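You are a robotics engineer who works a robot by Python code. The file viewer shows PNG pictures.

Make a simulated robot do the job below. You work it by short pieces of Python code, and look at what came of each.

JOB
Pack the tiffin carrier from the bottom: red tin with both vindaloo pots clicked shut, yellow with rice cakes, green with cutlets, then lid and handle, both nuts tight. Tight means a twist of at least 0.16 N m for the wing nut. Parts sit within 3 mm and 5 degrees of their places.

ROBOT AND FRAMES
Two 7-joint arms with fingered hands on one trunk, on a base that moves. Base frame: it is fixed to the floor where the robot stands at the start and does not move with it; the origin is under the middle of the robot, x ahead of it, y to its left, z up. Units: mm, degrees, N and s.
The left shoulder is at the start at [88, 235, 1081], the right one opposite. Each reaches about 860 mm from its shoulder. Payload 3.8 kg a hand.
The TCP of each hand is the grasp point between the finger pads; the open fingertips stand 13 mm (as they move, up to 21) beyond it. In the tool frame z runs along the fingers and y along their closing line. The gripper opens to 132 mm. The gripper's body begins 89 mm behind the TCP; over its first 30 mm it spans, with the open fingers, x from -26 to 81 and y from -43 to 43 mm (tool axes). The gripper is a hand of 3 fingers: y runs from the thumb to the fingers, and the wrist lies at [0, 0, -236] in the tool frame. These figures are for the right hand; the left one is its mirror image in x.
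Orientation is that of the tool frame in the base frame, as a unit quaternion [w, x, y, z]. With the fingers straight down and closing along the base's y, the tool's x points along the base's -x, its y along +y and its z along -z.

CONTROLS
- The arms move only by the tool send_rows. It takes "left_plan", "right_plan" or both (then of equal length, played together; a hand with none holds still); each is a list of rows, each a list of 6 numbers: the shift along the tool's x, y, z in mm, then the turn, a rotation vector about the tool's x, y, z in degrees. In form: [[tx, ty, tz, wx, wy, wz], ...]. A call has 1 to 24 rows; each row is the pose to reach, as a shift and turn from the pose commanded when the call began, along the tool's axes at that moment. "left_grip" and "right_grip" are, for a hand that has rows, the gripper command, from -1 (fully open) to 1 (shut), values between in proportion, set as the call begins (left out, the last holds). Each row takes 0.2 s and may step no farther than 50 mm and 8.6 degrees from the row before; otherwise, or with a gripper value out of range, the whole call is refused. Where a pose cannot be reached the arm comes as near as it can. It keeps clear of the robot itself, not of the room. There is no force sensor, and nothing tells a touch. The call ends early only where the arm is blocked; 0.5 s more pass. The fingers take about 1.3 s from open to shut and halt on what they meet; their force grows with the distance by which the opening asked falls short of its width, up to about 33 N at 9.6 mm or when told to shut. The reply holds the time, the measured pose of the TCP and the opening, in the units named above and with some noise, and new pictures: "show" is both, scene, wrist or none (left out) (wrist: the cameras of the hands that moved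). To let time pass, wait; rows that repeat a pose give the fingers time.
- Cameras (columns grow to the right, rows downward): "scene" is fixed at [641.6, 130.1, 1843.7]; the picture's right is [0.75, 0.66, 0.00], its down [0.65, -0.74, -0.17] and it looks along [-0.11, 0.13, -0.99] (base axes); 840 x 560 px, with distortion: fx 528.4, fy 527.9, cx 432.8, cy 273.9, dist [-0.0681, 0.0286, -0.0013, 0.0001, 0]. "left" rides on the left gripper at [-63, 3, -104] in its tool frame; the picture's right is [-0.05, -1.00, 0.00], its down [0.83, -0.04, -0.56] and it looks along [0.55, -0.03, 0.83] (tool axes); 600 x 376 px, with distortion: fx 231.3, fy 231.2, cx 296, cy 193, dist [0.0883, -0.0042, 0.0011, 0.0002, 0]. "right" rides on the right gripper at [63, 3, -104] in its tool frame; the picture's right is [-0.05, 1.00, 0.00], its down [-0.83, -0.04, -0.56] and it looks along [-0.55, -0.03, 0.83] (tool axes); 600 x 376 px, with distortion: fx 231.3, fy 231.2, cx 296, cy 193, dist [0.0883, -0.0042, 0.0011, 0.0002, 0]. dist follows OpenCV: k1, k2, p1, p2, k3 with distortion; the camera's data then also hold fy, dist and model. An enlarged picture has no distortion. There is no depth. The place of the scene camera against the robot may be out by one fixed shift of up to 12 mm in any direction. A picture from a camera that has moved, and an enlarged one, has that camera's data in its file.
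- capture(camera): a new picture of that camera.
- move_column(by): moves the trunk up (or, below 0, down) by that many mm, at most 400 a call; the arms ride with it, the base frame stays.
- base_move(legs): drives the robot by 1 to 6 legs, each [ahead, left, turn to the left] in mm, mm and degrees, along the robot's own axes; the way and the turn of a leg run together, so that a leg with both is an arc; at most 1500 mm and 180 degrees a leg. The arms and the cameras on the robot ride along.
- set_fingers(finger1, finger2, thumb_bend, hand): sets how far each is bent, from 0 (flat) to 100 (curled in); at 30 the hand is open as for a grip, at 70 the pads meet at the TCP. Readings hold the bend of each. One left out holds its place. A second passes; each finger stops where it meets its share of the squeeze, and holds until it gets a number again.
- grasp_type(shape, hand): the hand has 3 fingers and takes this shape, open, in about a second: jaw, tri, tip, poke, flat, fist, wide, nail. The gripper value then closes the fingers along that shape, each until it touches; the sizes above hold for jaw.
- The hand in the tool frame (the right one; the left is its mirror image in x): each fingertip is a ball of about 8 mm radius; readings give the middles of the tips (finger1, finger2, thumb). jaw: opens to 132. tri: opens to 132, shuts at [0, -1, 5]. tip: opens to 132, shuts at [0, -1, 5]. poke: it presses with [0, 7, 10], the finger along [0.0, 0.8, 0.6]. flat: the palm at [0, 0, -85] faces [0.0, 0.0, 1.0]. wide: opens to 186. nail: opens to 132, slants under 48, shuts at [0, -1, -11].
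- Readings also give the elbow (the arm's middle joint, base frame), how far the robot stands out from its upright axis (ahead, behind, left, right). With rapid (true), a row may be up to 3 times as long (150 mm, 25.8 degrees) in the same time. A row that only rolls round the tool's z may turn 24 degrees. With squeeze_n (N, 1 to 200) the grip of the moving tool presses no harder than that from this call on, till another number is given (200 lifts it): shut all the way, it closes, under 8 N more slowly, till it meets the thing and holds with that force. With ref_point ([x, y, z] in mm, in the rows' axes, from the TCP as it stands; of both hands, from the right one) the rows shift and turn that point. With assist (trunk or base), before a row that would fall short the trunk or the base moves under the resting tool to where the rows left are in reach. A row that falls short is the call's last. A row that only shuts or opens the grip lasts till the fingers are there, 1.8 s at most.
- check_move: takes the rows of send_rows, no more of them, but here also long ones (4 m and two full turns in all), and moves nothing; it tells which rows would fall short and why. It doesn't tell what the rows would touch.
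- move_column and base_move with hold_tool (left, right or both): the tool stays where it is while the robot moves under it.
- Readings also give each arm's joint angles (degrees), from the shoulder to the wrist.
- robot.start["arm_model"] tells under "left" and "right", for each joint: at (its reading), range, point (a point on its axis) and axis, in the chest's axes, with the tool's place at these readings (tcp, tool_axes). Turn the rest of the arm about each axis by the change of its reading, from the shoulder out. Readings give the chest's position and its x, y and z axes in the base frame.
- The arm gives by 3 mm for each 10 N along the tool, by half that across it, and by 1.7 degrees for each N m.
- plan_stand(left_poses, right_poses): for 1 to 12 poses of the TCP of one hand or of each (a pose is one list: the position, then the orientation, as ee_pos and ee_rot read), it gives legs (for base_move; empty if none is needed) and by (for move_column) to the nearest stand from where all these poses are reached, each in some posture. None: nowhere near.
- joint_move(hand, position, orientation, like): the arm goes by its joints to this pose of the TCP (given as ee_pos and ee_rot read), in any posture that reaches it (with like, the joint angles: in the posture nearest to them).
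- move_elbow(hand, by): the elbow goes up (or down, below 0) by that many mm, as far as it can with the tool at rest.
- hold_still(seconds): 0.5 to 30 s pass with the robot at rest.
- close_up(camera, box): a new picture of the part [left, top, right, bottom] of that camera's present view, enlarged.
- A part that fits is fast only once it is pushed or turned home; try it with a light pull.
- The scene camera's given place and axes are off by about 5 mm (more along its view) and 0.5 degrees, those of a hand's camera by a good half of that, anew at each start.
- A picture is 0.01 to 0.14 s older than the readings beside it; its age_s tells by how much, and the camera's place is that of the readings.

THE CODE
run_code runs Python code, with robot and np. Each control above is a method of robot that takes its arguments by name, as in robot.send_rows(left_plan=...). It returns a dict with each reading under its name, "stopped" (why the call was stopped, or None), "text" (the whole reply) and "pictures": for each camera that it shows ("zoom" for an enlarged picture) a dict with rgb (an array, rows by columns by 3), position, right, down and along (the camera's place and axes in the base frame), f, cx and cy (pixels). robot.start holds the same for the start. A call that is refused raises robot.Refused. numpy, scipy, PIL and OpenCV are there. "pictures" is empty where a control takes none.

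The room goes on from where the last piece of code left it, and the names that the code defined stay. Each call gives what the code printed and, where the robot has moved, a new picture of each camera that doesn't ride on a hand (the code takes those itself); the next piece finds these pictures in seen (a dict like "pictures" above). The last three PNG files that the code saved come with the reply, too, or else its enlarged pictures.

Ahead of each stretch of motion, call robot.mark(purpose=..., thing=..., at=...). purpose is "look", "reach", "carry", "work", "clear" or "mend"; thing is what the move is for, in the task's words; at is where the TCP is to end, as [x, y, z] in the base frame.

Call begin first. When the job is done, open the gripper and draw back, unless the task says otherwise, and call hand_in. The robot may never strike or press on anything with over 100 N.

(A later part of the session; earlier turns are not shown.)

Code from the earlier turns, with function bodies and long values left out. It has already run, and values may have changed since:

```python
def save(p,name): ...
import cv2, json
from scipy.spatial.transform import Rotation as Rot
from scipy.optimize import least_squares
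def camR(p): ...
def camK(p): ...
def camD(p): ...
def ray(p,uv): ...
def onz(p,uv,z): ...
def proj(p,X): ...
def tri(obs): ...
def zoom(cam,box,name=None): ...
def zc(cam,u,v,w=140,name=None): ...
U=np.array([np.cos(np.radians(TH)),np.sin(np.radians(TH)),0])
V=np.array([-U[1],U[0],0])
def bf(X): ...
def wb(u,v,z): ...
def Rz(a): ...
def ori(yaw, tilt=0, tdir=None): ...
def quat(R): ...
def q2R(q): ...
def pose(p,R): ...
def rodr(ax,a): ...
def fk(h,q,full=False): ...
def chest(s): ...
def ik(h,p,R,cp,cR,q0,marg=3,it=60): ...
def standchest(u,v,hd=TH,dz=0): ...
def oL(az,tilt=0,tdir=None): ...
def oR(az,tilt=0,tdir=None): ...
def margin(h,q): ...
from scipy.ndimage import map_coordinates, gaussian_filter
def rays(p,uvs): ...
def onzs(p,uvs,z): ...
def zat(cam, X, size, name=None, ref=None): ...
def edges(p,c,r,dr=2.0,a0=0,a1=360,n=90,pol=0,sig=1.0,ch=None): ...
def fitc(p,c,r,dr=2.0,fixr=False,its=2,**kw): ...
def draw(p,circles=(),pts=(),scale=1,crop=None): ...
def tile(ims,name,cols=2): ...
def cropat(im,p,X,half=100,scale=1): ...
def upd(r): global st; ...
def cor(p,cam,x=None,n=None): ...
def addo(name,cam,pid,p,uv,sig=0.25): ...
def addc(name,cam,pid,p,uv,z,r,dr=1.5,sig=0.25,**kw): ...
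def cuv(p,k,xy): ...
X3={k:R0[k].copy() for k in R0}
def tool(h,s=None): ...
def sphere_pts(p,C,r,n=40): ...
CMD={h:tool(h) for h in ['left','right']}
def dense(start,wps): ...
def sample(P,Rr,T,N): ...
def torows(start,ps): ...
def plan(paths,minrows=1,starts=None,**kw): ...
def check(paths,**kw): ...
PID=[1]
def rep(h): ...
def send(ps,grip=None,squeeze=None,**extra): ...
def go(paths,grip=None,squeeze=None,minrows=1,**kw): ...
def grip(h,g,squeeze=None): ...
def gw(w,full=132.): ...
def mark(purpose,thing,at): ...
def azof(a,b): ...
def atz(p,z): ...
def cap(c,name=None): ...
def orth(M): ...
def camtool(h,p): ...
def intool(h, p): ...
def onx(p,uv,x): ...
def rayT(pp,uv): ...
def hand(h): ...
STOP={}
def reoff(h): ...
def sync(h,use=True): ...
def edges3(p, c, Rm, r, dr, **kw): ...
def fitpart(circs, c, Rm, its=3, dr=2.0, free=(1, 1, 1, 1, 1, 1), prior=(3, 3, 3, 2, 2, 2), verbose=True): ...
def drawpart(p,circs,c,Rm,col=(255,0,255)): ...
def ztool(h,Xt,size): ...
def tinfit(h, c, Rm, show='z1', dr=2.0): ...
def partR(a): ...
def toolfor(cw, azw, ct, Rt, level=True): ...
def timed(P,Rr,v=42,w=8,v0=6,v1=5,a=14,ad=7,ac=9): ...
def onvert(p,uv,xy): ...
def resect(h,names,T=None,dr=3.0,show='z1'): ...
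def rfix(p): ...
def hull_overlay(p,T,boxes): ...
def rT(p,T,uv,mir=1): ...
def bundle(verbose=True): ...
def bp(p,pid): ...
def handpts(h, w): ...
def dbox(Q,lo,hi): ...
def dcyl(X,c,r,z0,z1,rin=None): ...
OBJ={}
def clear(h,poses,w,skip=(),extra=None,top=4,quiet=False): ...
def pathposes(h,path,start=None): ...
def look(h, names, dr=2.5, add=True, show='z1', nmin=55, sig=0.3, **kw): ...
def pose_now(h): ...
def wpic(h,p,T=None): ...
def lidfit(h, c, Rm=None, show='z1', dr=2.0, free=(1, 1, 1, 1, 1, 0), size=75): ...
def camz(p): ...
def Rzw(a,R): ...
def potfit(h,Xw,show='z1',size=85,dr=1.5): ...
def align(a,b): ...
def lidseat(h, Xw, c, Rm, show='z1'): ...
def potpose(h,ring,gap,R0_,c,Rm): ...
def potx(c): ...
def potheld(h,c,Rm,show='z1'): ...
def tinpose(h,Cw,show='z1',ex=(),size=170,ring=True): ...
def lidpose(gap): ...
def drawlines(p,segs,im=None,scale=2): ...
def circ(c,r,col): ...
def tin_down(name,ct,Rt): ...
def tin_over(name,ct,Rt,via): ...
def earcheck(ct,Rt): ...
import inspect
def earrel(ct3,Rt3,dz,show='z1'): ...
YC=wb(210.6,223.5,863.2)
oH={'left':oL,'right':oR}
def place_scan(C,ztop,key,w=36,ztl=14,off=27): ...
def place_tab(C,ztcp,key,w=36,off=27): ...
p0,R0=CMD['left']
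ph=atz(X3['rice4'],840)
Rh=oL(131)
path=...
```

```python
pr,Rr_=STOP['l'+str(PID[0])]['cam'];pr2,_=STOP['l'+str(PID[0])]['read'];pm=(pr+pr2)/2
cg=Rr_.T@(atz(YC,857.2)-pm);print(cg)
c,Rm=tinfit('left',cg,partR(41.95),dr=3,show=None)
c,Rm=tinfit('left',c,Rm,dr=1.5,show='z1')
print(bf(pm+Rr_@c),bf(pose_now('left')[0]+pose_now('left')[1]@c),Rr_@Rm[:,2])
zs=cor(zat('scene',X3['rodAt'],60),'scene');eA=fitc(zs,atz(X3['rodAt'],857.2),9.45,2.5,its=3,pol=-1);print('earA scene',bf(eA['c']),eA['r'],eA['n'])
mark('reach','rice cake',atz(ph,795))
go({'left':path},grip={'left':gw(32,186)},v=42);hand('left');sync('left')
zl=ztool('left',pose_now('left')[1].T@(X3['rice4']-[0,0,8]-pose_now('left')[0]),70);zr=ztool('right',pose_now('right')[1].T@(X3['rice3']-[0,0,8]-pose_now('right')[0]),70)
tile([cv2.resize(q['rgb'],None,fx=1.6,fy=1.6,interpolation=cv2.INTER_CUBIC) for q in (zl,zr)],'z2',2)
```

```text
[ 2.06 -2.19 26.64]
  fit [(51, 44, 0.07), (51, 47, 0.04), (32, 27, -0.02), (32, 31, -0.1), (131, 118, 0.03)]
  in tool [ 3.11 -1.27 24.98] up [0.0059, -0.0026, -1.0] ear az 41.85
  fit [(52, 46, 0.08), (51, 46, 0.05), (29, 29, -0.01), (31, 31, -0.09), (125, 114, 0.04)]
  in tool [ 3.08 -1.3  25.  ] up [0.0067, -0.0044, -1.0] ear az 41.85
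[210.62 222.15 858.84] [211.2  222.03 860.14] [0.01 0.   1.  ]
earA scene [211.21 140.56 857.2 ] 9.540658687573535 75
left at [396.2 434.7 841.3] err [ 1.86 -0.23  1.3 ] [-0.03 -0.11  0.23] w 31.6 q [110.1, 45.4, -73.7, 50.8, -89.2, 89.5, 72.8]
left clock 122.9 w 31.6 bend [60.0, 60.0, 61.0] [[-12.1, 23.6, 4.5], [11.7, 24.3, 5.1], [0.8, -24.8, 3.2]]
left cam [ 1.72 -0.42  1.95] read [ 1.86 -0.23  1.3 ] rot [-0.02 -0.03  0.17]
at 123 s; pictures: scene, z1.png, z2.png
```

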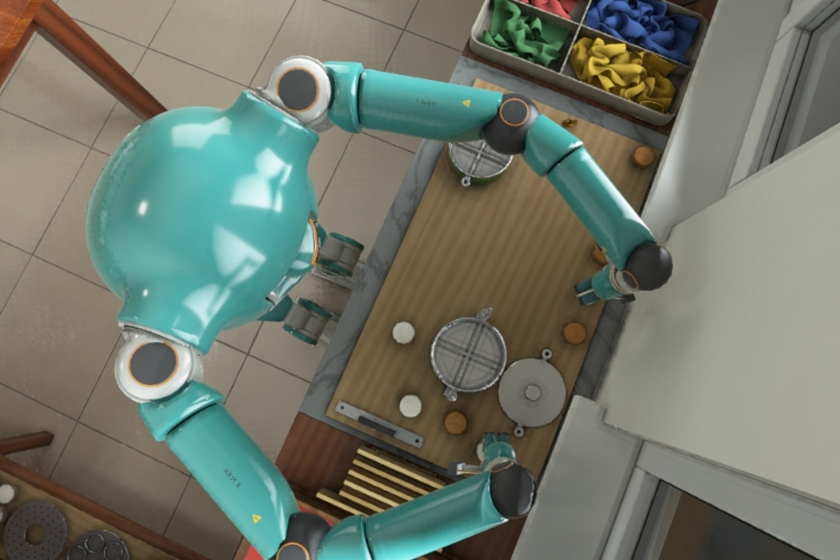

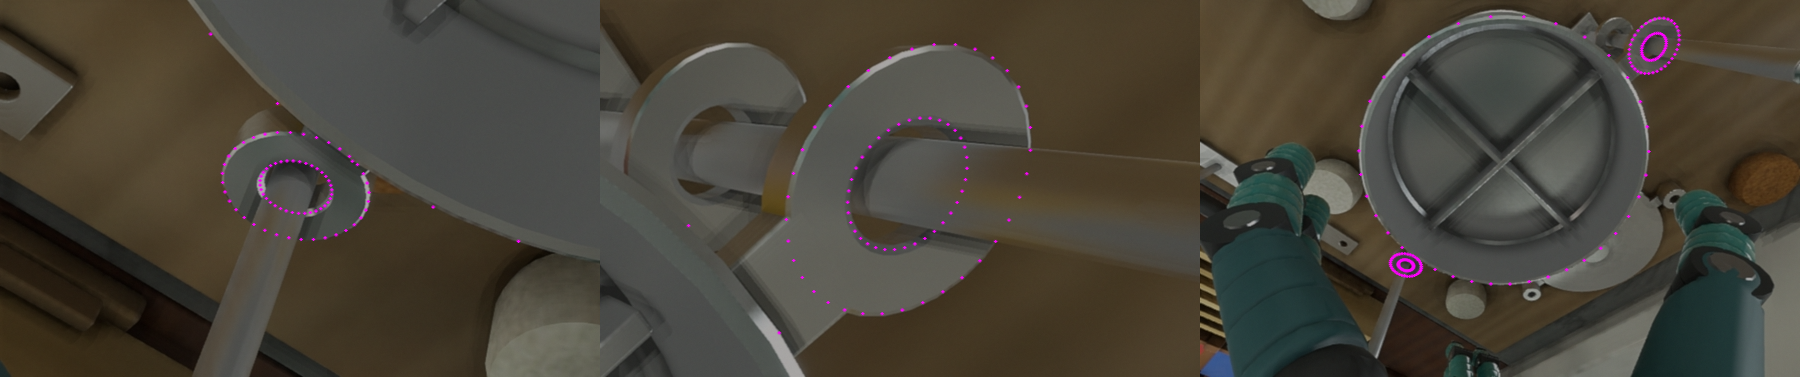

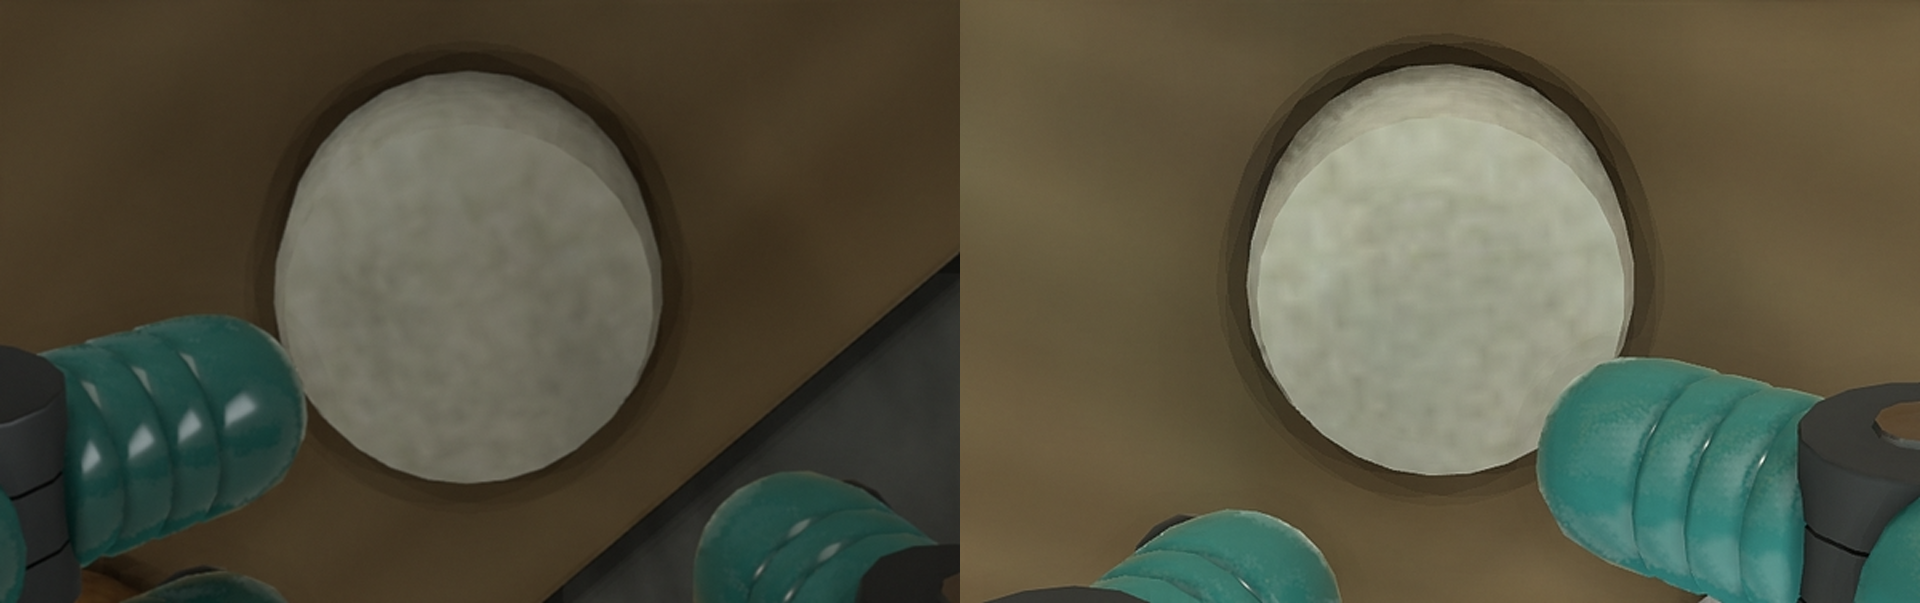

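```python
YC=wb(210.9,222.6,864.2);OBJ['yel']=(YC,68,821.5,864.2,65.3)
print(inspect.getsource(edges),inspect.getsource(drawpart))
Rup=np.diag([1.,-1,-1])
def cakefit(h,c,r=21.,dr=2.0,show=None,its=3,zfree=1):
    z=ztool(h,np.array(c)+[0,0,6],62)
    circs=[(z,(0,0,0),r,dict(n=120))]
    c2,_=fitpart(circs,c,Rup,dr=dr,its=its,free=(1,1,zfree,0,0,0),prior=(4,4,6,1,1,1))
    T=pose_now(h);print('  cake',h,'in tool',c2,'board',bf(T[0]+T[1]@c2))
    im=cv2.resize(drawpart(z,circs,c2,Rup),None,fx=1.5,fy=1.5,interpolation=cv2.INTER_CUBIC)
    if show: tile([im],show,1)
    return c2,im
def intl(h,X): T=pose_now(h);return T[1].T@(np.array(X)-T[0])
sync('right')
cl,i1=cakefit('left',intl('left',X3['rice4']));cr,i2=cakefit('right',intl('right',X3['rice3']))
tile([i1,i2],'z1',2)
```

```text
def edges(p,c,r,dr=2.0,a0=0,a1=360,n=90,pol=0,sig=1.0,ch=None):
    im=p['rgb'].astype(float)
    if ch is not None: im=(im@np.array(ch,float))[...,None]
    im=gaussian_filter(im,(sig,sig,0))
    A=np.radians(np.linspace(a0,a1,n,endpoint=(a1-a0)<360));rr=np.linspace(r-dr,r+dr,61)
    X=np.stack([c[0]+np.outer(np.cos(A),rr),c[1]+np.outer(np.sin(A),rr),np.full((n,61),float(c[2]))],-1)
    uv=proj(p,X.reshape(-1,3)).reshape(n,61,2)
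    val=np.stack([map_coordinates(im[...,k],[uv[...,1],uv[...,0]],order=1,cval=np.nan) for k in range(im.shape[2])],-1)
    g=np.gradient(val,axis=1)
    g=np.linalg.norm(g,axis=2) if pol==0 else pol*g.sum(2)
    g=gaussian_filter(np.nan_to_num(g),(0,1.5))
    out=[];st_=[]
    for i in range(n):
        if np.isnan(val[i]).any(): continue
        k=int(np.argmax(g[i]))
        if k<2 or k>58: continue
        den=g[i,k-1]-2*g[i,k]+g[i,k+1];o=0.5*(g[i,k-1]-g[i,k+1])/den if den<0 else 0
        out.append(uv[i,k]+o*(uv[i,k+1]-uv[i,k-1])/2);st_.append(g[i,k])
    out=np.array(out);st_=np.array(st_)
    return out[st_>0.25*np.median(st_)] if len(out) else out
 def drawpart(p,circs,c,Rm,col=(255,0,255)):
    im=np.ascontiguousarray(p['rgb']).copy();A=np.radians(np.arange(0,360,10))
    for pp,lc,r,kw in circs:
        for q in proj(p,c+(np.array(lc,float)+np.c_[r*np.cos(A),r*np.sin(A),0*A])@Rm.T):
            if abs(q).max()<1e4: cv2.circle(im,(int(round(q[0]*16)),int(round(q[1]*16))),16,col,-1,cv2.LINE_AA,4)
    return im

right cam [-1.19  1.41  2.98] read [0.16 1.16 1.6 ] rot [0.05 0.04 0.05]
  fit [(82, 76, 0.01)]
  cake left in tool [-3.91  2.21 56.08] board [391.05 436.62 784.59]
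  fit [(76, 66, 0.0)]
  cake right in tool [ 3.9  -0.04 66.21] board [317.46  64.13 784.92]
at 123 s; pictures: z1.png
```

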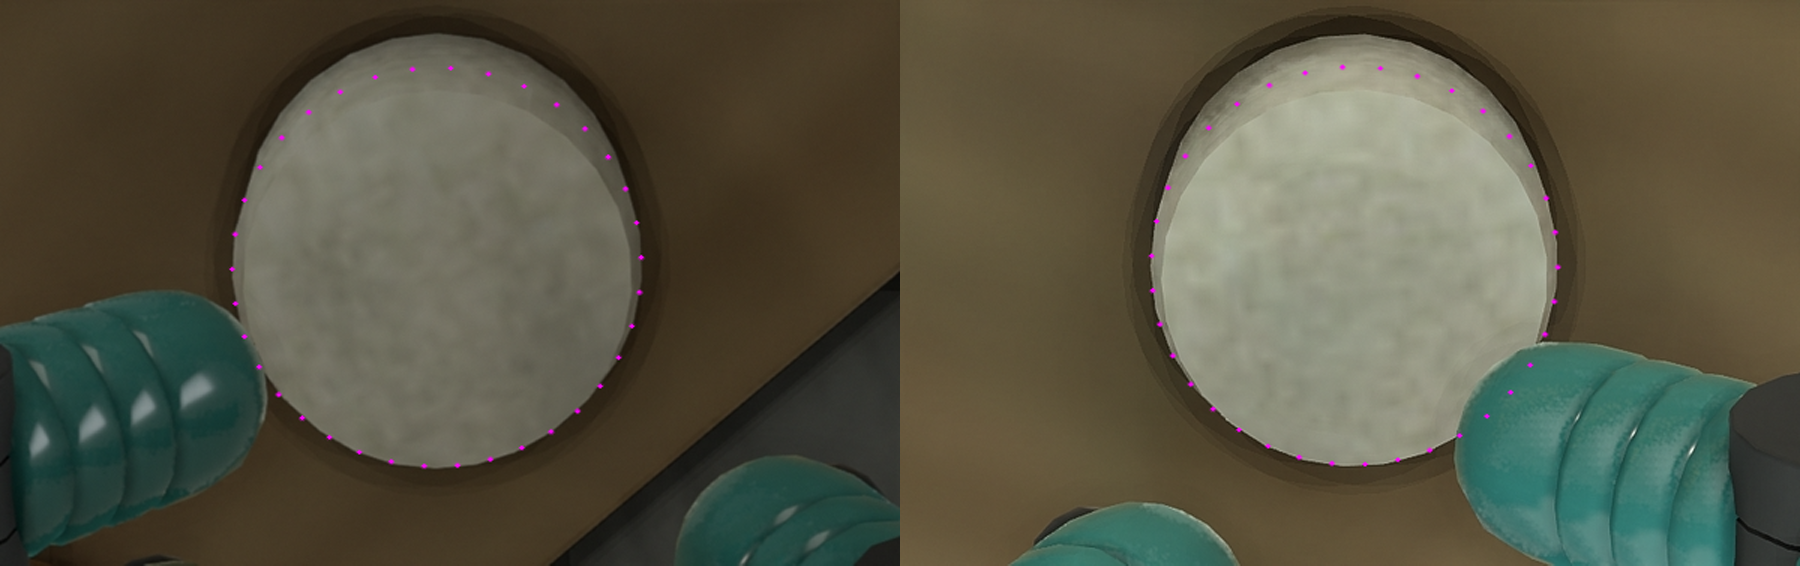

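```python
def ztool_avg(h,Xt,size,n=4):
    z=ztool(h,Xt,size);acc=[z['rgb'].astype(float)]
    for i in range(n-1): acc.append(ztool(h,Xt,size)['rgb'].astype(float))
    z=dict(z);z['rgb']=np.mean(acc,0).round().astype(np.uint8);return z
def cakefit(h,c,r=20.3,dr=1.6,show=None,its=3,zfree=1,near=62,far=48):
    z=ztool_avg(h,np.array(c)+[0,0,6],62,2);a=0 if h=='right' else 180
    circs=[(z,(0,0,0),r,dict(n=60,a0=a-near,a1=a+near,sig=1.5)),(z,(0,0,0),r,dict(n=50,a0=a+180-far,a1=a+180+far,pol=-1))]
    c2,_=fitpart(circs,c,Rup,dr=dr,its=its,free=(1,1,zfree,0,0,0),prior=(4,4,6,1,1,1))
    T=pose_now(h);print('  cake',h,'in tool',c2,'board',bf(T[0]+T[1]@c2))
    im=cv2.resize(drawpart(z,circs,c2,Rup),None,fx=1.5,fy=1.5,interpolation=cv2.INTER_CUBIC)
    if show: tile([im],show,1)
    return c2,im
cl,i1=cakefit('left',np.array([-1.6,2.2,59.3]));cr,i2=cakefit('right',np.array([1.5,0,69.7]))
tile([i1,i2],'z1',2)
```

```text
fit [(53, 47, 0.0), (50, 50, -0.0)]
  cake left in tool [-1.91  2.   58.44] board [392.53 435.25 782.23]
  fit [(60, 60, -0.0), (41, 41, -0.0)]
  cake right in tool [ 1.83 -0.15 68.79] board [319.43  64.75 782.34]
at 123 s; pictures: z1.png
```

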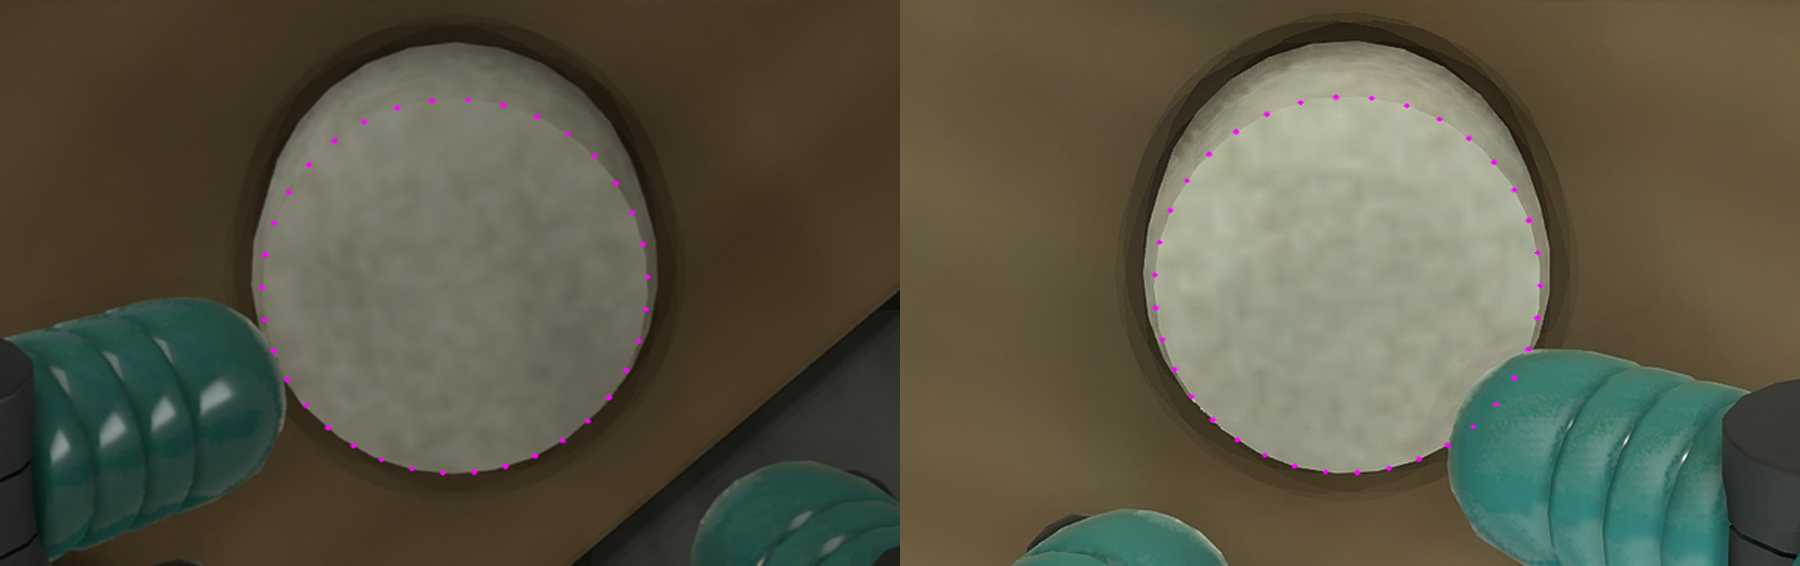

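```python
def silprofile(h,c,r0,isobj,x0):
    z=ztool_avg(h,np.array(c)+[0,0,8],62,3);im=gaussian_filter(z['rgb'].astype(float),(0.7,0.7,0));g=im.sum(2)
    uc=proj(z,np.array(c)+[0,0,8])[0];A=np.radians(np.arange(0,360,1.5));pts=[]
    for a in A:
        rr=np.arange(90,175,0.25);uv=uc+np.outer(rr,[np.cos(a),np.sin(a)])
        v=np.stack([map_coordinates(im[...,k],[uv[:,1],uv[:,0]],order=1,mode='nearest') for k in range(3)],-1)
        s=isobj(v);d=np.gradient(s);k=np.argmin(d)
        out=v[min(k+14,len(v)-1)]
        if out[1]>out[0]+3 or k<3 or k>len(v)-4: continue
        pts.append(uv[k])
    pts=np.array(pts);B=np.radians(np.arange(0,360,3));N=np.c_[np.cos(B),np.sin(B)];Cc=np.radians(np.arange(0,360,2))
    def res(x):
        P=np.vstack([proj(z,np.array(c)+np.c_[r*np.cos(Cc),r*np.sin(Cc),np.full(len(Cc),d)]) for r,d in [(r0,0)]+list(x.reshape(-1,2))])
        return ((pts@N.T)-(P@N.T).max(0)).max(1)
    s=least_squares(res,np.array(x0,float),loss='cauchy',f_scale=0.5);e=res(s.x)
    print(h,s.x.reshape(-1,2),'rms px',np.sqrt(np.mean(e[abs(e)<2]**2)).round(2),len(e),(abs(e)<1).sum());return z,pts
for h,c in (('left',cl),('right',cr)):
    for x0 in ([22,3,22,20],[21.5,2,22.5,8,22,20],[22,4,22,16,20.5,24]): z,pts=silprofile(h,c,20.3,lambda v:v[:,2],x0)
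```

```text
left [[20.01  3.53]
 [21.84 17.54]] rms px 0.49 227 163
left [[19.48  3.92]
 [21.76  3.92]
 [21.78 17.95]] rms px 0.29 227 225
left [[21.76  3.93]
 [21.78 17.95]
 [21.05 21.37]] rms px 0.29 227 227
right [[21.8   4.21]
 [21.77 17.99]] rms px 0.35 214 210
right [[ 12.31 -14.02]
 [ 21.84  17.5 ]
 [ 17.06  19.34]] rms px 0.48 214 146
right [[21.8   4.2 ]
 [21.77 17.97]
 [21.17 20.9 ]] rms px 0.35 214 210
at 123 s; pictures: 692_zoom.png, 694_zoom.png, 696_zoom.png
```

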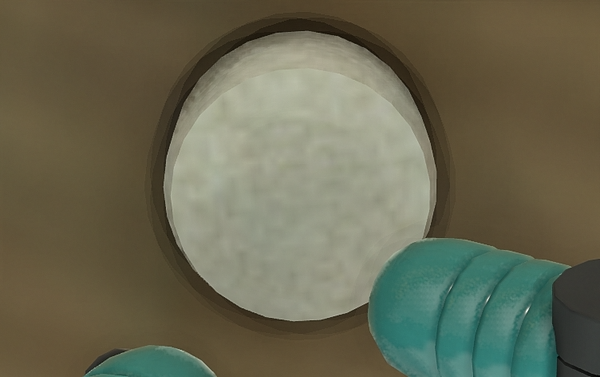

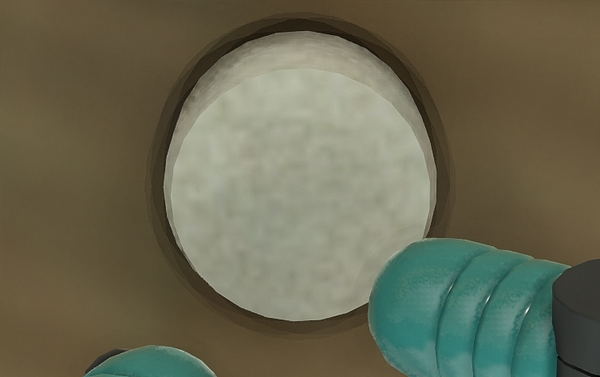

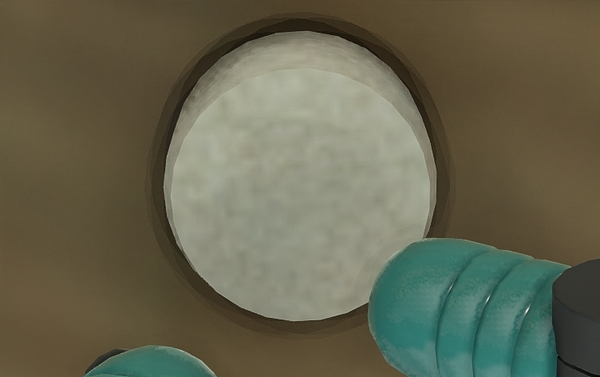

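```python
RT={'rice':20.38,'cut':20.38}
cl,_=cakefit('left',cl,20.38);cr,_=cakefit('right',cr,20.38)
FULL={'left':186,'right':132}
def downpath(h,c,zt=13.8,y=0.):
    p0,R0=CMD[h];T=pose_now(h);pg=p0+T[1]@(c-np.array([0,y,zt]))
    return [(atz(pg,pg[2]+min(20,(p0[2]-pg[2])*.5)),R0,10),(pg,R0)]
pa={'left':downpath('left',cl),'right':downpath('right',cr)}
clear('left',pathposes('left',pa['left']),32,skip=('rice4',));clear('right',pathposes('right',pa['right']),32,skip=('rice3',))
mark('reach','rice cake',pa['right'][-1][0])
go(pa,grip={'left':gw(32,186),'right':gw(32)},v=16,v1=3,ad=4);hand('left');hand('right');sync('left');sync('right')
cl,i1=cakefit('left',np.array([0,0,13.8]),20.38);cr,i2=cakefit('right',np.array([0,0,13.8]),20.38);tile([i1,i2],'z1',2)
```

```text
fit [(54, 49, -0.0), (50, 50, -0.0)]
  cake left in tool [-1.66  1.99 59.11] board [392.7  435.07 781.56]
  fit [(60, 60, -0.01), (41, 41, -0.0)]
  cake right in tool [ 1.6  -0.16 69.47] board [319.66  64.81 781.67]
  clear left [('board', 24.4), ('cut2', 33.0), ('wall', 41.4), ('cut3', 43.1)]
  clear right [('board', 24.3), ('cut1', 28.2), ('lidE1', 37.7), ('lid', 47.9)]
left at [395.  434.2 794. ] err [ 3.   -0.19 -0.85] [0.   0.01 0.19] w 31.6 q [106.2, 44.2, -74.4, 51.0, -90.4, 85.2, 73.1]
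right at [321.1  63.9 795.2] err [ 1.48 -0.02  0.46] [-0.06  0.    0.03] w 31.4 q [102.0, 51.0, -70.3, 74.9, 86.3, -87.0, -65.8]
left clock 124.4 w 31.6 bend [60.0, 60.0, 61.0] [[-12.1, 23.6, 4.5], [11.7, 24.3, 5.1], [0.8, -24.8, 3.2]]
right clock 124.4 w 31.4 bend [60.0, 60.0, 61.0] [[11.2, 24.1, 5.0], [-12.4, 24.0, 4.6], [-0.2, -25.2, 3.6]]
left cam [ 2.37 -0.78  0.84] read [ 3.   -0.19 -0.85] rot [-0.02 -0.03  0.22]
right cam [-0.5   1.15 -0.07] read [ 1.48 -0.02  0.46] rot [-0.05 -0.03 -0.01]
  fit [(51, 38, 0.01), (50, 50, -0.0)]
  cake left in tool [-0.49 -0.18 13.31] board [393.1  435.29 781.48]
  fit [(55, 52, -0.0), (50, 50, -0.01)]
  cake right in tool [-0.43 -0.31 13.22] board [320.45  64.36 781.59]
at 124 s; pictures: scene, z1.png
```

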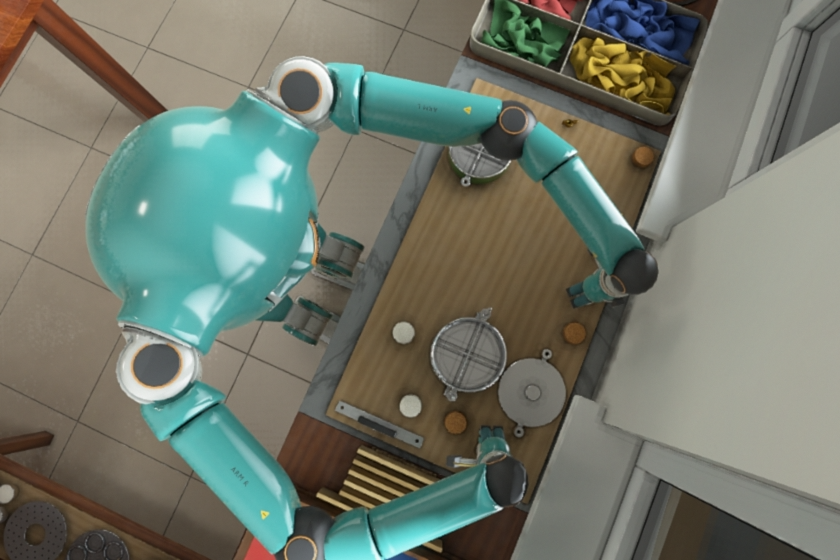

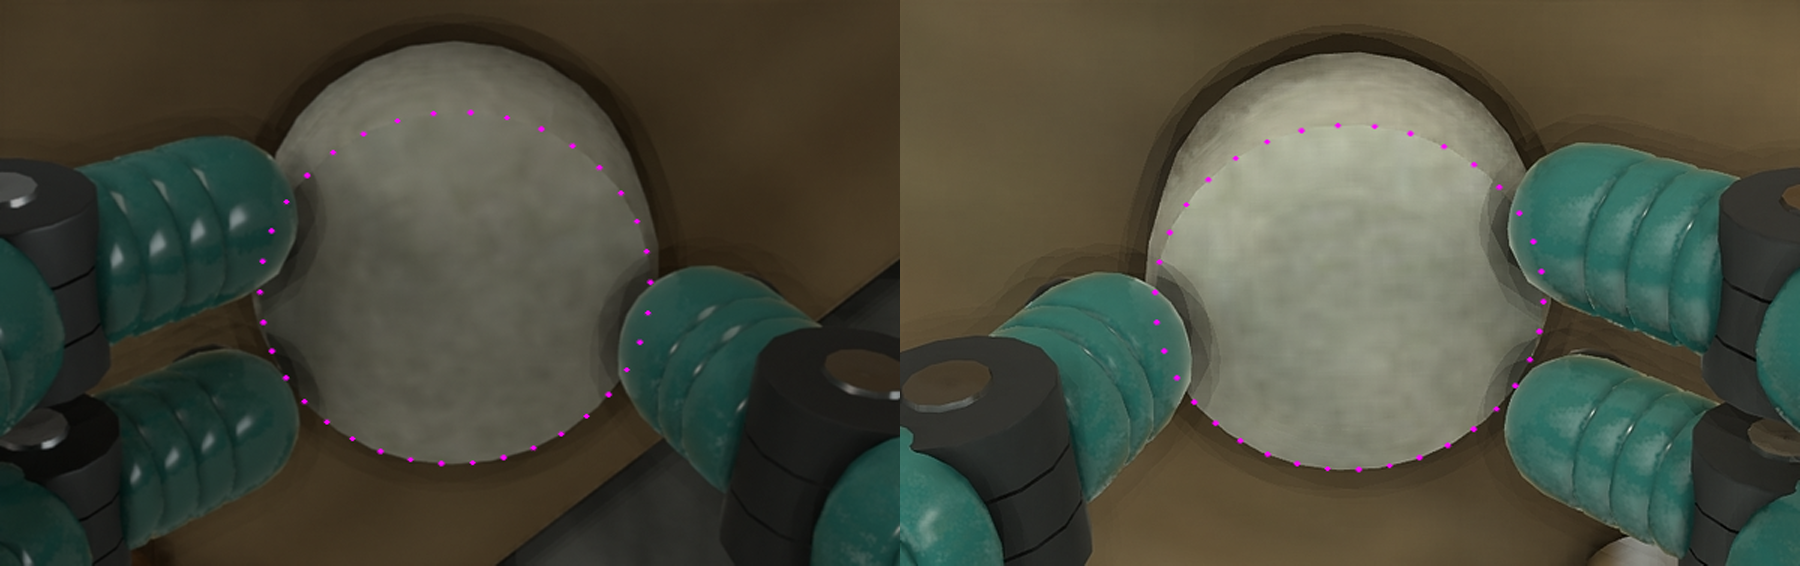

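```python
mark('carry','rice cake',wb(184,250,866))
grip('right',gw(8),squeeze=7);hand('right')
p0,R0=CMD['right']
c1,i1=cakefit('right',cr,20.38)
send({'right':[(p0+[0,0,d],R0) for d in (1.5,4,8,14)]});hand('right');sync('right')
c2,i2=cakefit('right',c1,20.38);tile([i1,i2],'z1',2)
```

```text
right at [320.3  64.7 797. ] err [0.44 0.43 2.25] [-0.01 -0.1   0.04] w 19.3 q [102.1, 51.1, -70.2, 75.0, 86.3, -87.0, -65.8]
right clock 125.3 w 19.3 bend [63.0, 62.0, 65.0] [[12.3, 19.5, 5.9], [-11.6, 20.9, 6.7], [0.5, -18.0, 3.8]]
  fit [(52, 48, -0.01), (45, 45, 0.0)]
  cake right in tool [-0.38 -0.46 15.12] board [320.26  64.09 779.63]
right at [321.9  66.  808.6] err [ 1.54  2.23 -0.15] [-0.05  0.01  0.04] w 7.6 q [103.3, 51.1, -70.8, 74.5, 87.5, -87.6, -65.9]
right clock 126.8 w 7.6 bend [67.0, 67.0, 68.0] [[12.3, 12.7, 5.0], [-11.5, 12.2, 4.9], [0.4, -11.8, 4.3]]
right cam [0.39 2.   0.85] read [ 1.54  2.23 -0.15] rot [-0.    0.04  0.03]
  fit [(36, 17, -0.06), (38, 21, -0.02)]
  cake right in tool [-0.05 -1.33 12.83] board [320.78  63.81 796.06]
at 127 s; pictures: scene, z1.png
```

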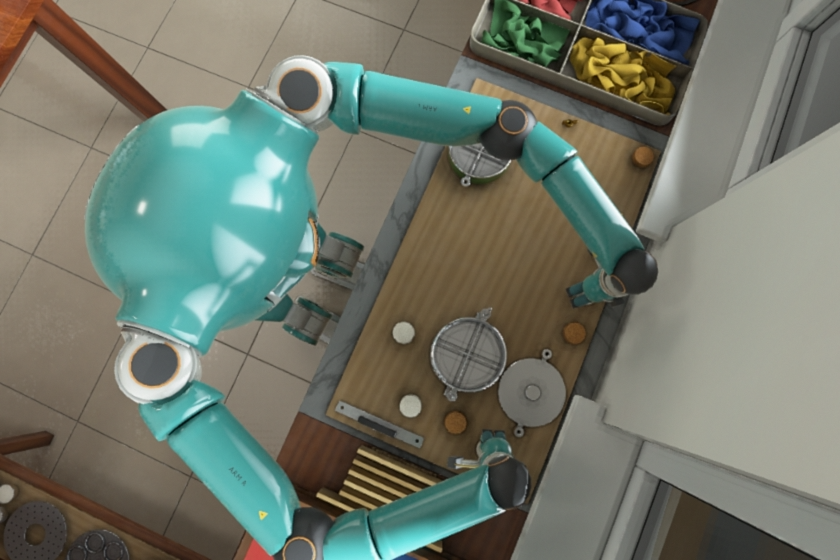

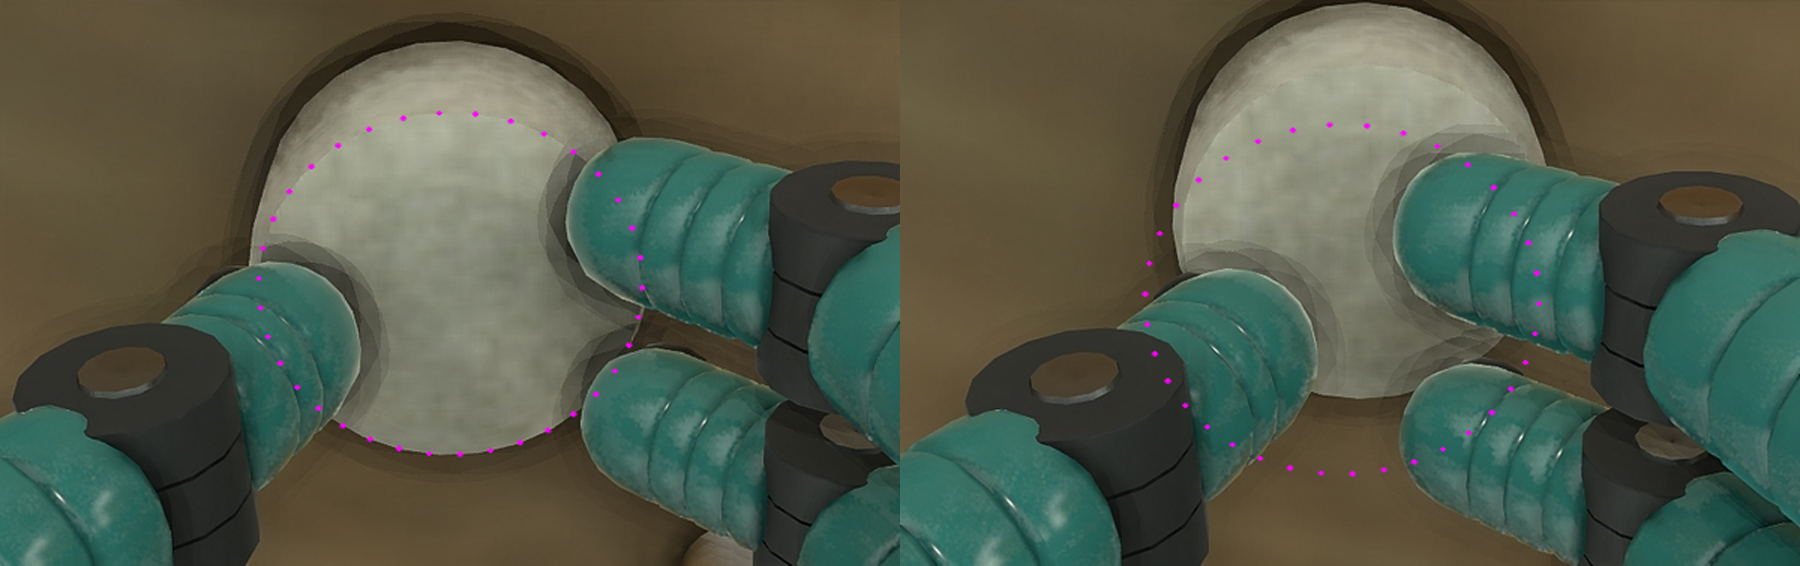

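```python
def prof_r(hb):
    # radial distance of a ball centre (r=8) touching the cake at height hb above its top
    hb=np.asarray(hb,float);zz=np.r_[np.linspace(0,-4,21),np.linspace(-4,-18,29)];rr=np.interp(-zz,[0,4,18],[20.4,21.9,21.9])
    d=64-(hb[...,None]-zz)**2;return np.max(np.where(d>0,rr+np.sqrt(np.maximum(d,0)),0),-1)
def gripgeo(R,hmax=2.):
    # returns opening and the cake's top centre in the tool frame
    def f(x):
        t=x[0];B=np.array([[12,t,5],[-12,t,5],[0,-t-.5,4]])@R.T;zt=B[:,2].max()-hmax
        return np.hypot(B[:,0]-x[1],B[:,1]-x[2])-prof_r(B[:,2]-zt),zt,B
    s=least_squares(lambda x:f(x)[0],[27,0,0]);_,zt,B=f(s.x)
    return 2*s.x[0]-16,R.T@np.array([s.x[1],s.x[2],zt]),B[:,2]-zt
def lean(h,az,tx,ty):
    return oH[h](az)@Rot.from_rotvec(np.radians([tx,ty,0])).as_matrix()
def evalp(h,az,tx,ty,q,C,rim,ztop,off=27,geo=None,nb=True):
    R=lean(h,az,tx,ty);w,c,hb=geo or gripgeo(R);P=atz(C+q[0]*off*U+q[1]*off*V,ztop);p=P-R@c
    H=handpts(h,w+4);X=p+H[:,:3]@R.T;r=H[:,3]
    for drop in np.arange(0,20,.5):
        if (dcyl(X+[0,0,drop],C,68,800,rim,65.3)-r).min()>=0.6: break
    Xs=np.concatenate([X+[0,0,d] for d in np.arange(drop,70,5)]);rs=np.tile(r,len(Xs)//len(X))
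    rod=min((dcyl(Xs,X3[k],3.05,800,940.8)-rs).min() for k in ('rodAt','rodBt'))
    nbs=[(dcyl(X+[0,0,drop],C+a*off*U+b*off*V,22,800,ztop)-r).min() for a,b in ((q[0],-q[1]),(-q[0],q[1]))]
    return drop,rod,nbs,hb,w,c
import itertools
out=[]
for tx,ty in itertools.product(range(-20,21,5),range(-25,26,5)):
    geo=gripgeo(lean('right',0,tx,ty))
    if geo[2].min()<-13: continue
    for az in range(0,360,6):
        d,rod,nbs,hb,w,c=evalp('right',az,tx,ty,(-1,1),YC,864.2,850.5,geo=geo)
        out.append((d,az,tx,ty,rod,*nbs,hb.min(),w))
out=np.array(out)
for lim in (0,10,15,20,25,35):
    for name,m in (('fingers to rod',(out[:,1]>60)&(out[:,1]<200)),('thumb to rod',(out[:,1]>240)|(out[:,1]<20))):
        o=out[m&(np.hypot(out[:,2],out[:,3])<=lim)&(out[:,4]>4)&(out[:,5:7].min(1)>0.8)]
        if len(o): o=o[np.lexsort((-o[:,4],o[:,0]))][:2];print(lim,name,o.round(1).tolist())
```

```text
0 fingers to rod [[14.5, 120.0, 0.0, 0.0, 8.4, 21.3, 7.6, 1.0, 37.6], [16.5, 114.0, 0.0, 0.0, 13.4, 25.0, 9.5, 1.0, 37.6]]
0 thumb to rod [[18.5, 312.0, 0.0, 0.0, 9.0, 12.8, 16.9, 1.0, 37.6], [19.5, 246.0, 0.0, 0.0, 46.9, 26.7, 13.7, 1.0, 37.6]]
10 fingers to rod [[11.0, 126.0, 0.0, 10.0, 12.4, 14.7, 0.9, -2.2, 38.4], [11.0, 126.0, 0.0, 5.0, 8.5, 16.0, 3.1, -0.1, 37.6]]
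10 thumb to rod [[11.0, 318.0, 0.0, -10.0, 12.6, 1.4, 12.0, -2.2, 38.4], [11.0, 324.0, 0.0, -10.0, 7.1, 0.9, 14.7, -2.2, 38.4]]
15 fingers to rod [[11.0, 126.0, 0.0, 10.0, 12.4, 14.7, 0.9, -2.2, 38.4], [11.0, 126.0, 0.0, 5.0, 8.5, 16.0, 3.1, -0.1, 37.6]]
15 thumb to rod [[11.0, 318.0, 0.0, -10.0, 12.6, 1.4, 12.0, -2.2, 38.4], [11.0, 324.0, 0.0, -10.0, 7.1, 0.9, 14.7, -2.2, 38.4]]
20 fingers to rod [[11.0, 126.0, 0.0, 10.0, 12.4, 14.7, 0.9, -2.2, 38.4], [11.0, 126.0, 0.0, 5.0, 8.5, 16.0, 3.1, -0.1, 37.6]]
20 thumb to rod [[11.0, 318.0, 0.0, -10.0, 12.6, 1.4, 12.0, -2.2, 38.4], [11.0, 324.0, 0.0, -10.0, 7.1, 0.9, 14.7, -2.2, 38.4]]
25 fingers to rod [[11.0, 126.0, 0.0, 10.0, 12.4, 14.7, 0.9, -2.2, 38.4], [11.0, 126.0, 0.0, 5.0, 8.5, 16.0, 3.1, -0.1, 37.6]]
25 thumb to rod [[11.0, 318.0, 0.0, -10.0, 12.6, 1.4, 12.0, -2.2, 38.4], [11.0, 324.0, 0.0, -10.0, 7.1, 0.9, 14.7, -2.2, 38.4]]
35 fingers to rod [[11.0, 126.0, 0.0, 10.0, 12.4, 14.7, 0.9, -2.2, 38.4], [11.0, 126.0, 0.0, 5.0, 8.5, 16.0, 3.1, -0.1, 37.6]]
35 thumb to rod [[11.0, 318.0, 0.0, -10.0, 12.6, 1.4, 12.0, -2.2, 38.4], [11.0, 324.0, 0.0, -10.0, 7.1, 0.9, 14.7, -2.2, 38.4]]
at 127 s; pictures: none, as the robot has not moved
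```

```python
def hand2(h,w,xs):
    # thumb and the finger at x=xs pinch; the other finger is curled
    H=handpts('right',w);keep=np.ones(len(H),bool);keep[(0 if xs*(1 if h=='right' else -1)<0 else 22):][:22]=False
    H=H[keep];xo=-xs*(1 if h=='right' else -1)
    cur=[(xo,y,z,r) for y,z,r in [(-8,-22,8),(0,-13,9),(8,-6,10),(18,-15,10),(26,-24,11),(34,-33,11.5),(33,-55,12),(31,-75,12)]]
    H=np.vstack([H,cur])
    if h=='left': H[:,0]*=-1
    return H
def geo2(h,xs,az,tau,hb=-2.):
    t=np.sqrt((2*float(prof_r(np.array(hb))))**2-144)/2;a=np.array([xs,t,5.]);b=np.array([0,-t,4.]);ax=(a-b)/np.linalg.norm(a-b)
    R=oH[h](az)@Rot.from_rotvec(ax*[1,1,0]*np.radians(tau)).as_matrix();c=(a+b)/2+R.T@[0,0,-hb]
    return R,2*t-16,c
def eval2(h,xs,az,tau,q,C,rim,ztop,hb=-2.,off=27):
    R,w,c=geo2(h,xs,az,tau,hb);P=atz(C+q[0]*off*U+q[1]*off*V,ztop);p=P-R@c
    H=hand2(h,w+4,xs);X=p+H[:,:3]@R.T;r=H[:,3]
    for drop in np.arange(0,20,.5):
        cl_=(dcyl(X+[0,0,drop],C,68,800,rim,65.3)-r).min()
        if cl_>=0.6: break
    Xs=np.concatenate([X+[0,0,d] for d in np.arange(drop,70,5)]);rs=np.tile(r,len(Xs)//len(X))
    rod=min((dcyl(Xs,X3[k],3.05,800,940.8)-rs).min() for k in ('rodAt','rodBt'))
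    nbs=min((dcyl(X+[0,0,drop],C+a*off*U+b*off*V,22,800,ztop)-r).min() for a,b in ((q[0],-q[1]),(-q[0],q[1])))
    own=(dcyl(X[-8:],P,22,800,ztop)-r[-8:]).min()
    return drop,cl_,rod,nbs,own
for hb in (-3,0):
  for xs in (12,-12):
    out=np.array([(az,tau)+eval2('right',xs,az,tau,(-1,1),YC,864.2,850.5,hb) for az in range(0,360,5) for tau in range(-30,31,5)])
    for lim in (0,10,20,30):
        o=out[(abs(out[:,1])<=lim)&(out[:,4]>4)&(out[:,5]>1)&(out[:,6]>1)]
        if len(o): print(hb,xs,lim,o[np.lexsort((-o[:,3],o[:,2]))][:2].round(1).tolist())
```

```text
-3 12 20 [[305.0, -20.0, 8.5, 0.7, 17.0, 8.4, 3.4], [305.0, -15.0, 9.5, 0.7, 16.2, 9.5, 2.1]]
-3 12 30 [[305.0, -30.0, 0.0, 0.9, 18.6, 1.7, 5.7], [305.0, -25.0, 6.5, 0.6, 17.8, 6.6, 4.6]]
-3 -12 20 [[145.0, 20.0, 8.5, 0.7, 14.9, 8.4, 3.4], [145.0, 15.0, 9.5, 0.7, 13.9, 9.5, 2.1]]
-3 -12 30 [[145.0, 30.0, 0.0, 0.9, 16.8, 1.7, 5.7], [145.0, 25.0, 6.5, 0.6, 15.9, 6.6, 4.6]]
0 12 10 [[305.0, -10.0, 7.5, 0.8, 15.4, 9.8, 3.7], [305.0, -5.0, 8.5, 0.9, 13.5, 10.2, 2.1]]
0 12 20 [[305.0, -20.0, 4.5, 0.6, 17.1, 7.9, 6.5], [305.0, -15.0, 6.0, 0.6, 16.2, 9.2, 5.1]]
0 12 30 [[305.0, -30.0, 0.0, 1.4, 18.6, 3.6, 8.7], [305.0, -25.0, 0.0, 0.7, 17.8, 4.4, 7.7]]
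0 -12 10 [[145.0, 10.0, 7.5, 0.8, 12.4, 9.8, 3.7], [145.0, 5.0, 8.5, 0.9, 8.5, 10.2, 2.1]]
0 -12 20 [[145.0, 20.0, 4.5, 0.6, 15.2, 7.9, 6.5], [145.0, 15.0, 6.0, 0.6, 14.2, 9.2, 5.1]]
0 -12 30 [[145.0, 30.0, 0.0, 1.4, 17.1, 3.6, 8.7], [145.0, 25.0, 0.0, 0.7, 16.1, 4.4, 7.7]]
at 127 s; pictures: none, as the robot has not moved
```

```python
out=[]
for hmax in (2.,3.5):
  for tx,ty in itertools.product(range(-15,16,5),range(-30,31,5)):
    geo=gripgeo(lean('right',0,tx,ty),hmax)
    if geo[2].min()<-13: continue
    for az in list(range(112,160,3))+list(range(292,340,3)):
        d,rod,nbs,hb,w,c=evalp('right',az,tx,ty,(-1,1),YC,864.2,850.5,geo=geo)
        out.append((hmax,d,az,tx,ty,rod,*nbs,hb.min(),w))
out=np.array(out)
for hmax in (2.,3.5):
  for lim in (10,15,20,25,30):
    for name,m in (('fingers to rod',out[:,2]<200),):
        o=out[m&(out[:,0]==hmax)&(np.hypot(out[:,3],out[:,4])<=lim)&(out[:,5]>4)&(out[:,6]>0.8)]
        print(hmax,lim,name,o[np.lexsort((-o[:,7],o[:,1]))][:1,1:].round(1).tolist(),end=' | ')
        o=o[o[:,7]>0.8];print(o[np.lexsort((-o[:,7],o[:,1]))][:1,1:].round(1).tolist())
```

```text
2.0 10 fingers to rod [[9.5, 130.0, 0.0, 10.0, 9.8, 12.1, -0.3, -2.2, 38.4]] | [[10.5, 127.0, 0.0, 5.0, 7.7, 15.3, 2.7, -0.1, 37.6]]
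2.0 15 fingers to rod [[9.5, 130.0, 0.0, 10.0, 9.8, 12.1, -0.3, -2.2, 38.4]] | [[10.5, 127.0, 0.0, 5.0, 7.7, 15.3, 2.7, -0.1, 37.6]]
2.0 20 fingers to rod [[9.0, 133.0, 0.0, 20.0, 11.2, 9.0, -3.5, -6.2, 39.5]] | [[10.5, 127.0, 0.0, 5.0, 7.7, 15.3, 2.7, -0.1, 37.6]]
2.0 25 fingers to rod [[7.0, 124.0, 5.0, 20.0, 15.2, 13.6, -7.1, -7.8, 38.8]] | [[10.5, 127.0, 0.0, 5.0, 7.7, 15.3, 2.7, -0.1, 37.6]]
2.0 30 fingers to rod [[6.0, 133.0, 0.0, 30.0, 13.6, 5.4, -8.2, -10.0, 40.2]] | [[10.5, 127.0, 0.0, 5.0, 7.7, 15.3, 2.7, -0.1, 37.6]]
3.5 10 fingers to rod [[7.5, 130.0, 0.0, 10.0, 9.9, 11.8, -0.6, -0.7, 37.2]] | [[9.0, 127.0, 0.0, 5.0, 7.7, 15.3, 2.8, 1.4, 36.4]]
3.5 15 fingers to rod [[7.5, 130.0, 0.0, 10.0, 9.9, 11.8, -0.6, -0.7, 37.2]] | [[9.0, 127.0, 0.0, 5.0, 7.7, 15.3, 2.8, 1.4, 36.4]]
3.5 20 fingers to rod [[6.5, 133.0, 0.0, 20.0, 11.9, 7.8, -4.5, -4.7, 38.4]] | [[9.0, 127.0, 0.0, 5.0, 7.7, 15.3, 2.8, 1.4, 36.4]]
3.5 25 fingers to rod [[5.0, 133.0, 0.0, 25.0, 13.0, 6.1, -6.9, -6.6, 38.9]] | [[9.0, 127.0, 0.0, 5.0, 7.7, 15.3, 2.8, 1.4, 36.4]]
3.5 30 fingers to rod [[1.5, 127.0, 5.0, 25.0, 15.8, 8.6, -10.3, -7.0, 37.5]] | [[9.0, 127.0, 0.0, 5.0, 7.7, 15.3, 2.8, 1.4, 36.4]]
at 127 s; pictures: none, as the robot has not moved
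```

```python
PL={'Q1':((1,1),'right',233,-8),'Q4':((1,-1),'left',127,8),'Q3':((-1,-1),'right',217,8),'Q2':((-1,1),'left',143,-6)}
for k,(q,h,az,ty) in PL.items():
    for da in (-4,0,4):
        d,rod,nbs,hb,w,c=evalp(h,az+da,0,ty,q,YC,864.2,850.5,geo=gripgeo(lean(h,az+da,0,ty),2.5));print(k,az+da,d,round(rod,1),np.round(nbs,1),hb,round(w,1),c)
def Rcake(ty): return Rot.from_rotvec(np.radians([0,-ty,0])).as_matrix()@Rup
def cakefit(h,c,ty=0,r=20.38,dr=1.6,show=None,its=3,near=55,far=42,tilt=0):
    z=ztool_avg(h,np.array(c)+[0,0,6],62,2);a=0 if h=='right' else 180
    circs=[(z,(0,0,0),r,dict(n=60,a0=a-near,a1=a+near,sig=1.5)),(z,(0,0,0),r,dict(n=50,a0=a+180-far,a1=a+180+far,pol=0))]
    c2,Rm=fitpart(circs,c,Rcake(ty),dr=dr,its=its,free=(1,1,1,0,0,0),prior=(4,4,6,1,1,1))
    T=pose_now(h);print('  cake',h,'in tool',c2,'board',bf(T[0]+T[1]@c2))
    im=cv2.resize(drawpart(z,circs,c2,Rm),None,fx=1.5,fy=1.5,interpolation=cv2.INTER_CUBIC)
    if show: tile([im],show,1)
    return c2,im
cr,i2=cakefit('right',intl('right',wb(320.4,64.3,781.5)));cl,i1=cakefit('left',cl)
tile([i1,i2],'z1',2)
```

```text
Q1 229 10.5 7.1 [12.9  2.2] [-0.84  2.5   1.82] 37.7 [-1.38  0.85  6.03]
Q1 233 10.0 10.2 [14.5  1.4] [-0.84  2.5   1.82] 37.7 [-1.38  0.85  6.03]
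Q1 237 12.0 13.1 [17.3  3.2] [-0.84  2.5   1.82] 37.7 [-1.38  0.85  6.03]
Q4 123 12.0 11.7 [17.3  3.2] [ 2.5  -0.84  1.82] 37.7 [1.38 0.85 6.03]
Q4 127 10.0 8.7 [14.5  1.4] [ 2.5  -0.84  1.82] 37.7 [1.38 0.85 6.03]
Q4 131 10.5 5.6 [12.9  2.2] [ 2.5  -0.84  1.82] 37.7 [1.38 0.85 6.03]
Q3 213 12.0 2.1 [ 3.2 17.3] [ 2.5  -0.84  1.82] 37.7 [1.38 0.85 6.03]
Q3 217 10.0 6.0 [ 1.4 14.5] [ 2.5  -0.84  1.82] 37.7 [1.38 0.85 6.03]
Q3 221 10.5 9.7 [ 2.2 12.9] [ 2.5  -0.84  1.82] 37.7 [1.38 0.85 6.03]
Q2 139 11.0 8.2 [ 3.6 13.8] [-0.01  2.5   2.24] 37.4 [-0.99  0.87  6.36]
Q2 143 10.0 4.3 [ 2.3 15. ] [-0.01  2.5   2.24] 37.4 [-0.99  0.87  6.36]
Q2 147 12.0 0.5 [ 4.1 17.8] [-0.01  2.5   2.24] 37.4 [-0.99  0.87  6.36]
  fit [(57, 52, 0.0), (32, 26, -0.01)]
  cake right in tool [ 1.    1.21 27.02] board [318.93  65.84 781.88]
  fit [(49, 40, 0.01), (50, 50, -0.01)]
  cake left in tool [-0.21 -0.34 13.24] board [392.67 435.6  781.54]
at 127 s; pictures: z1.png
```

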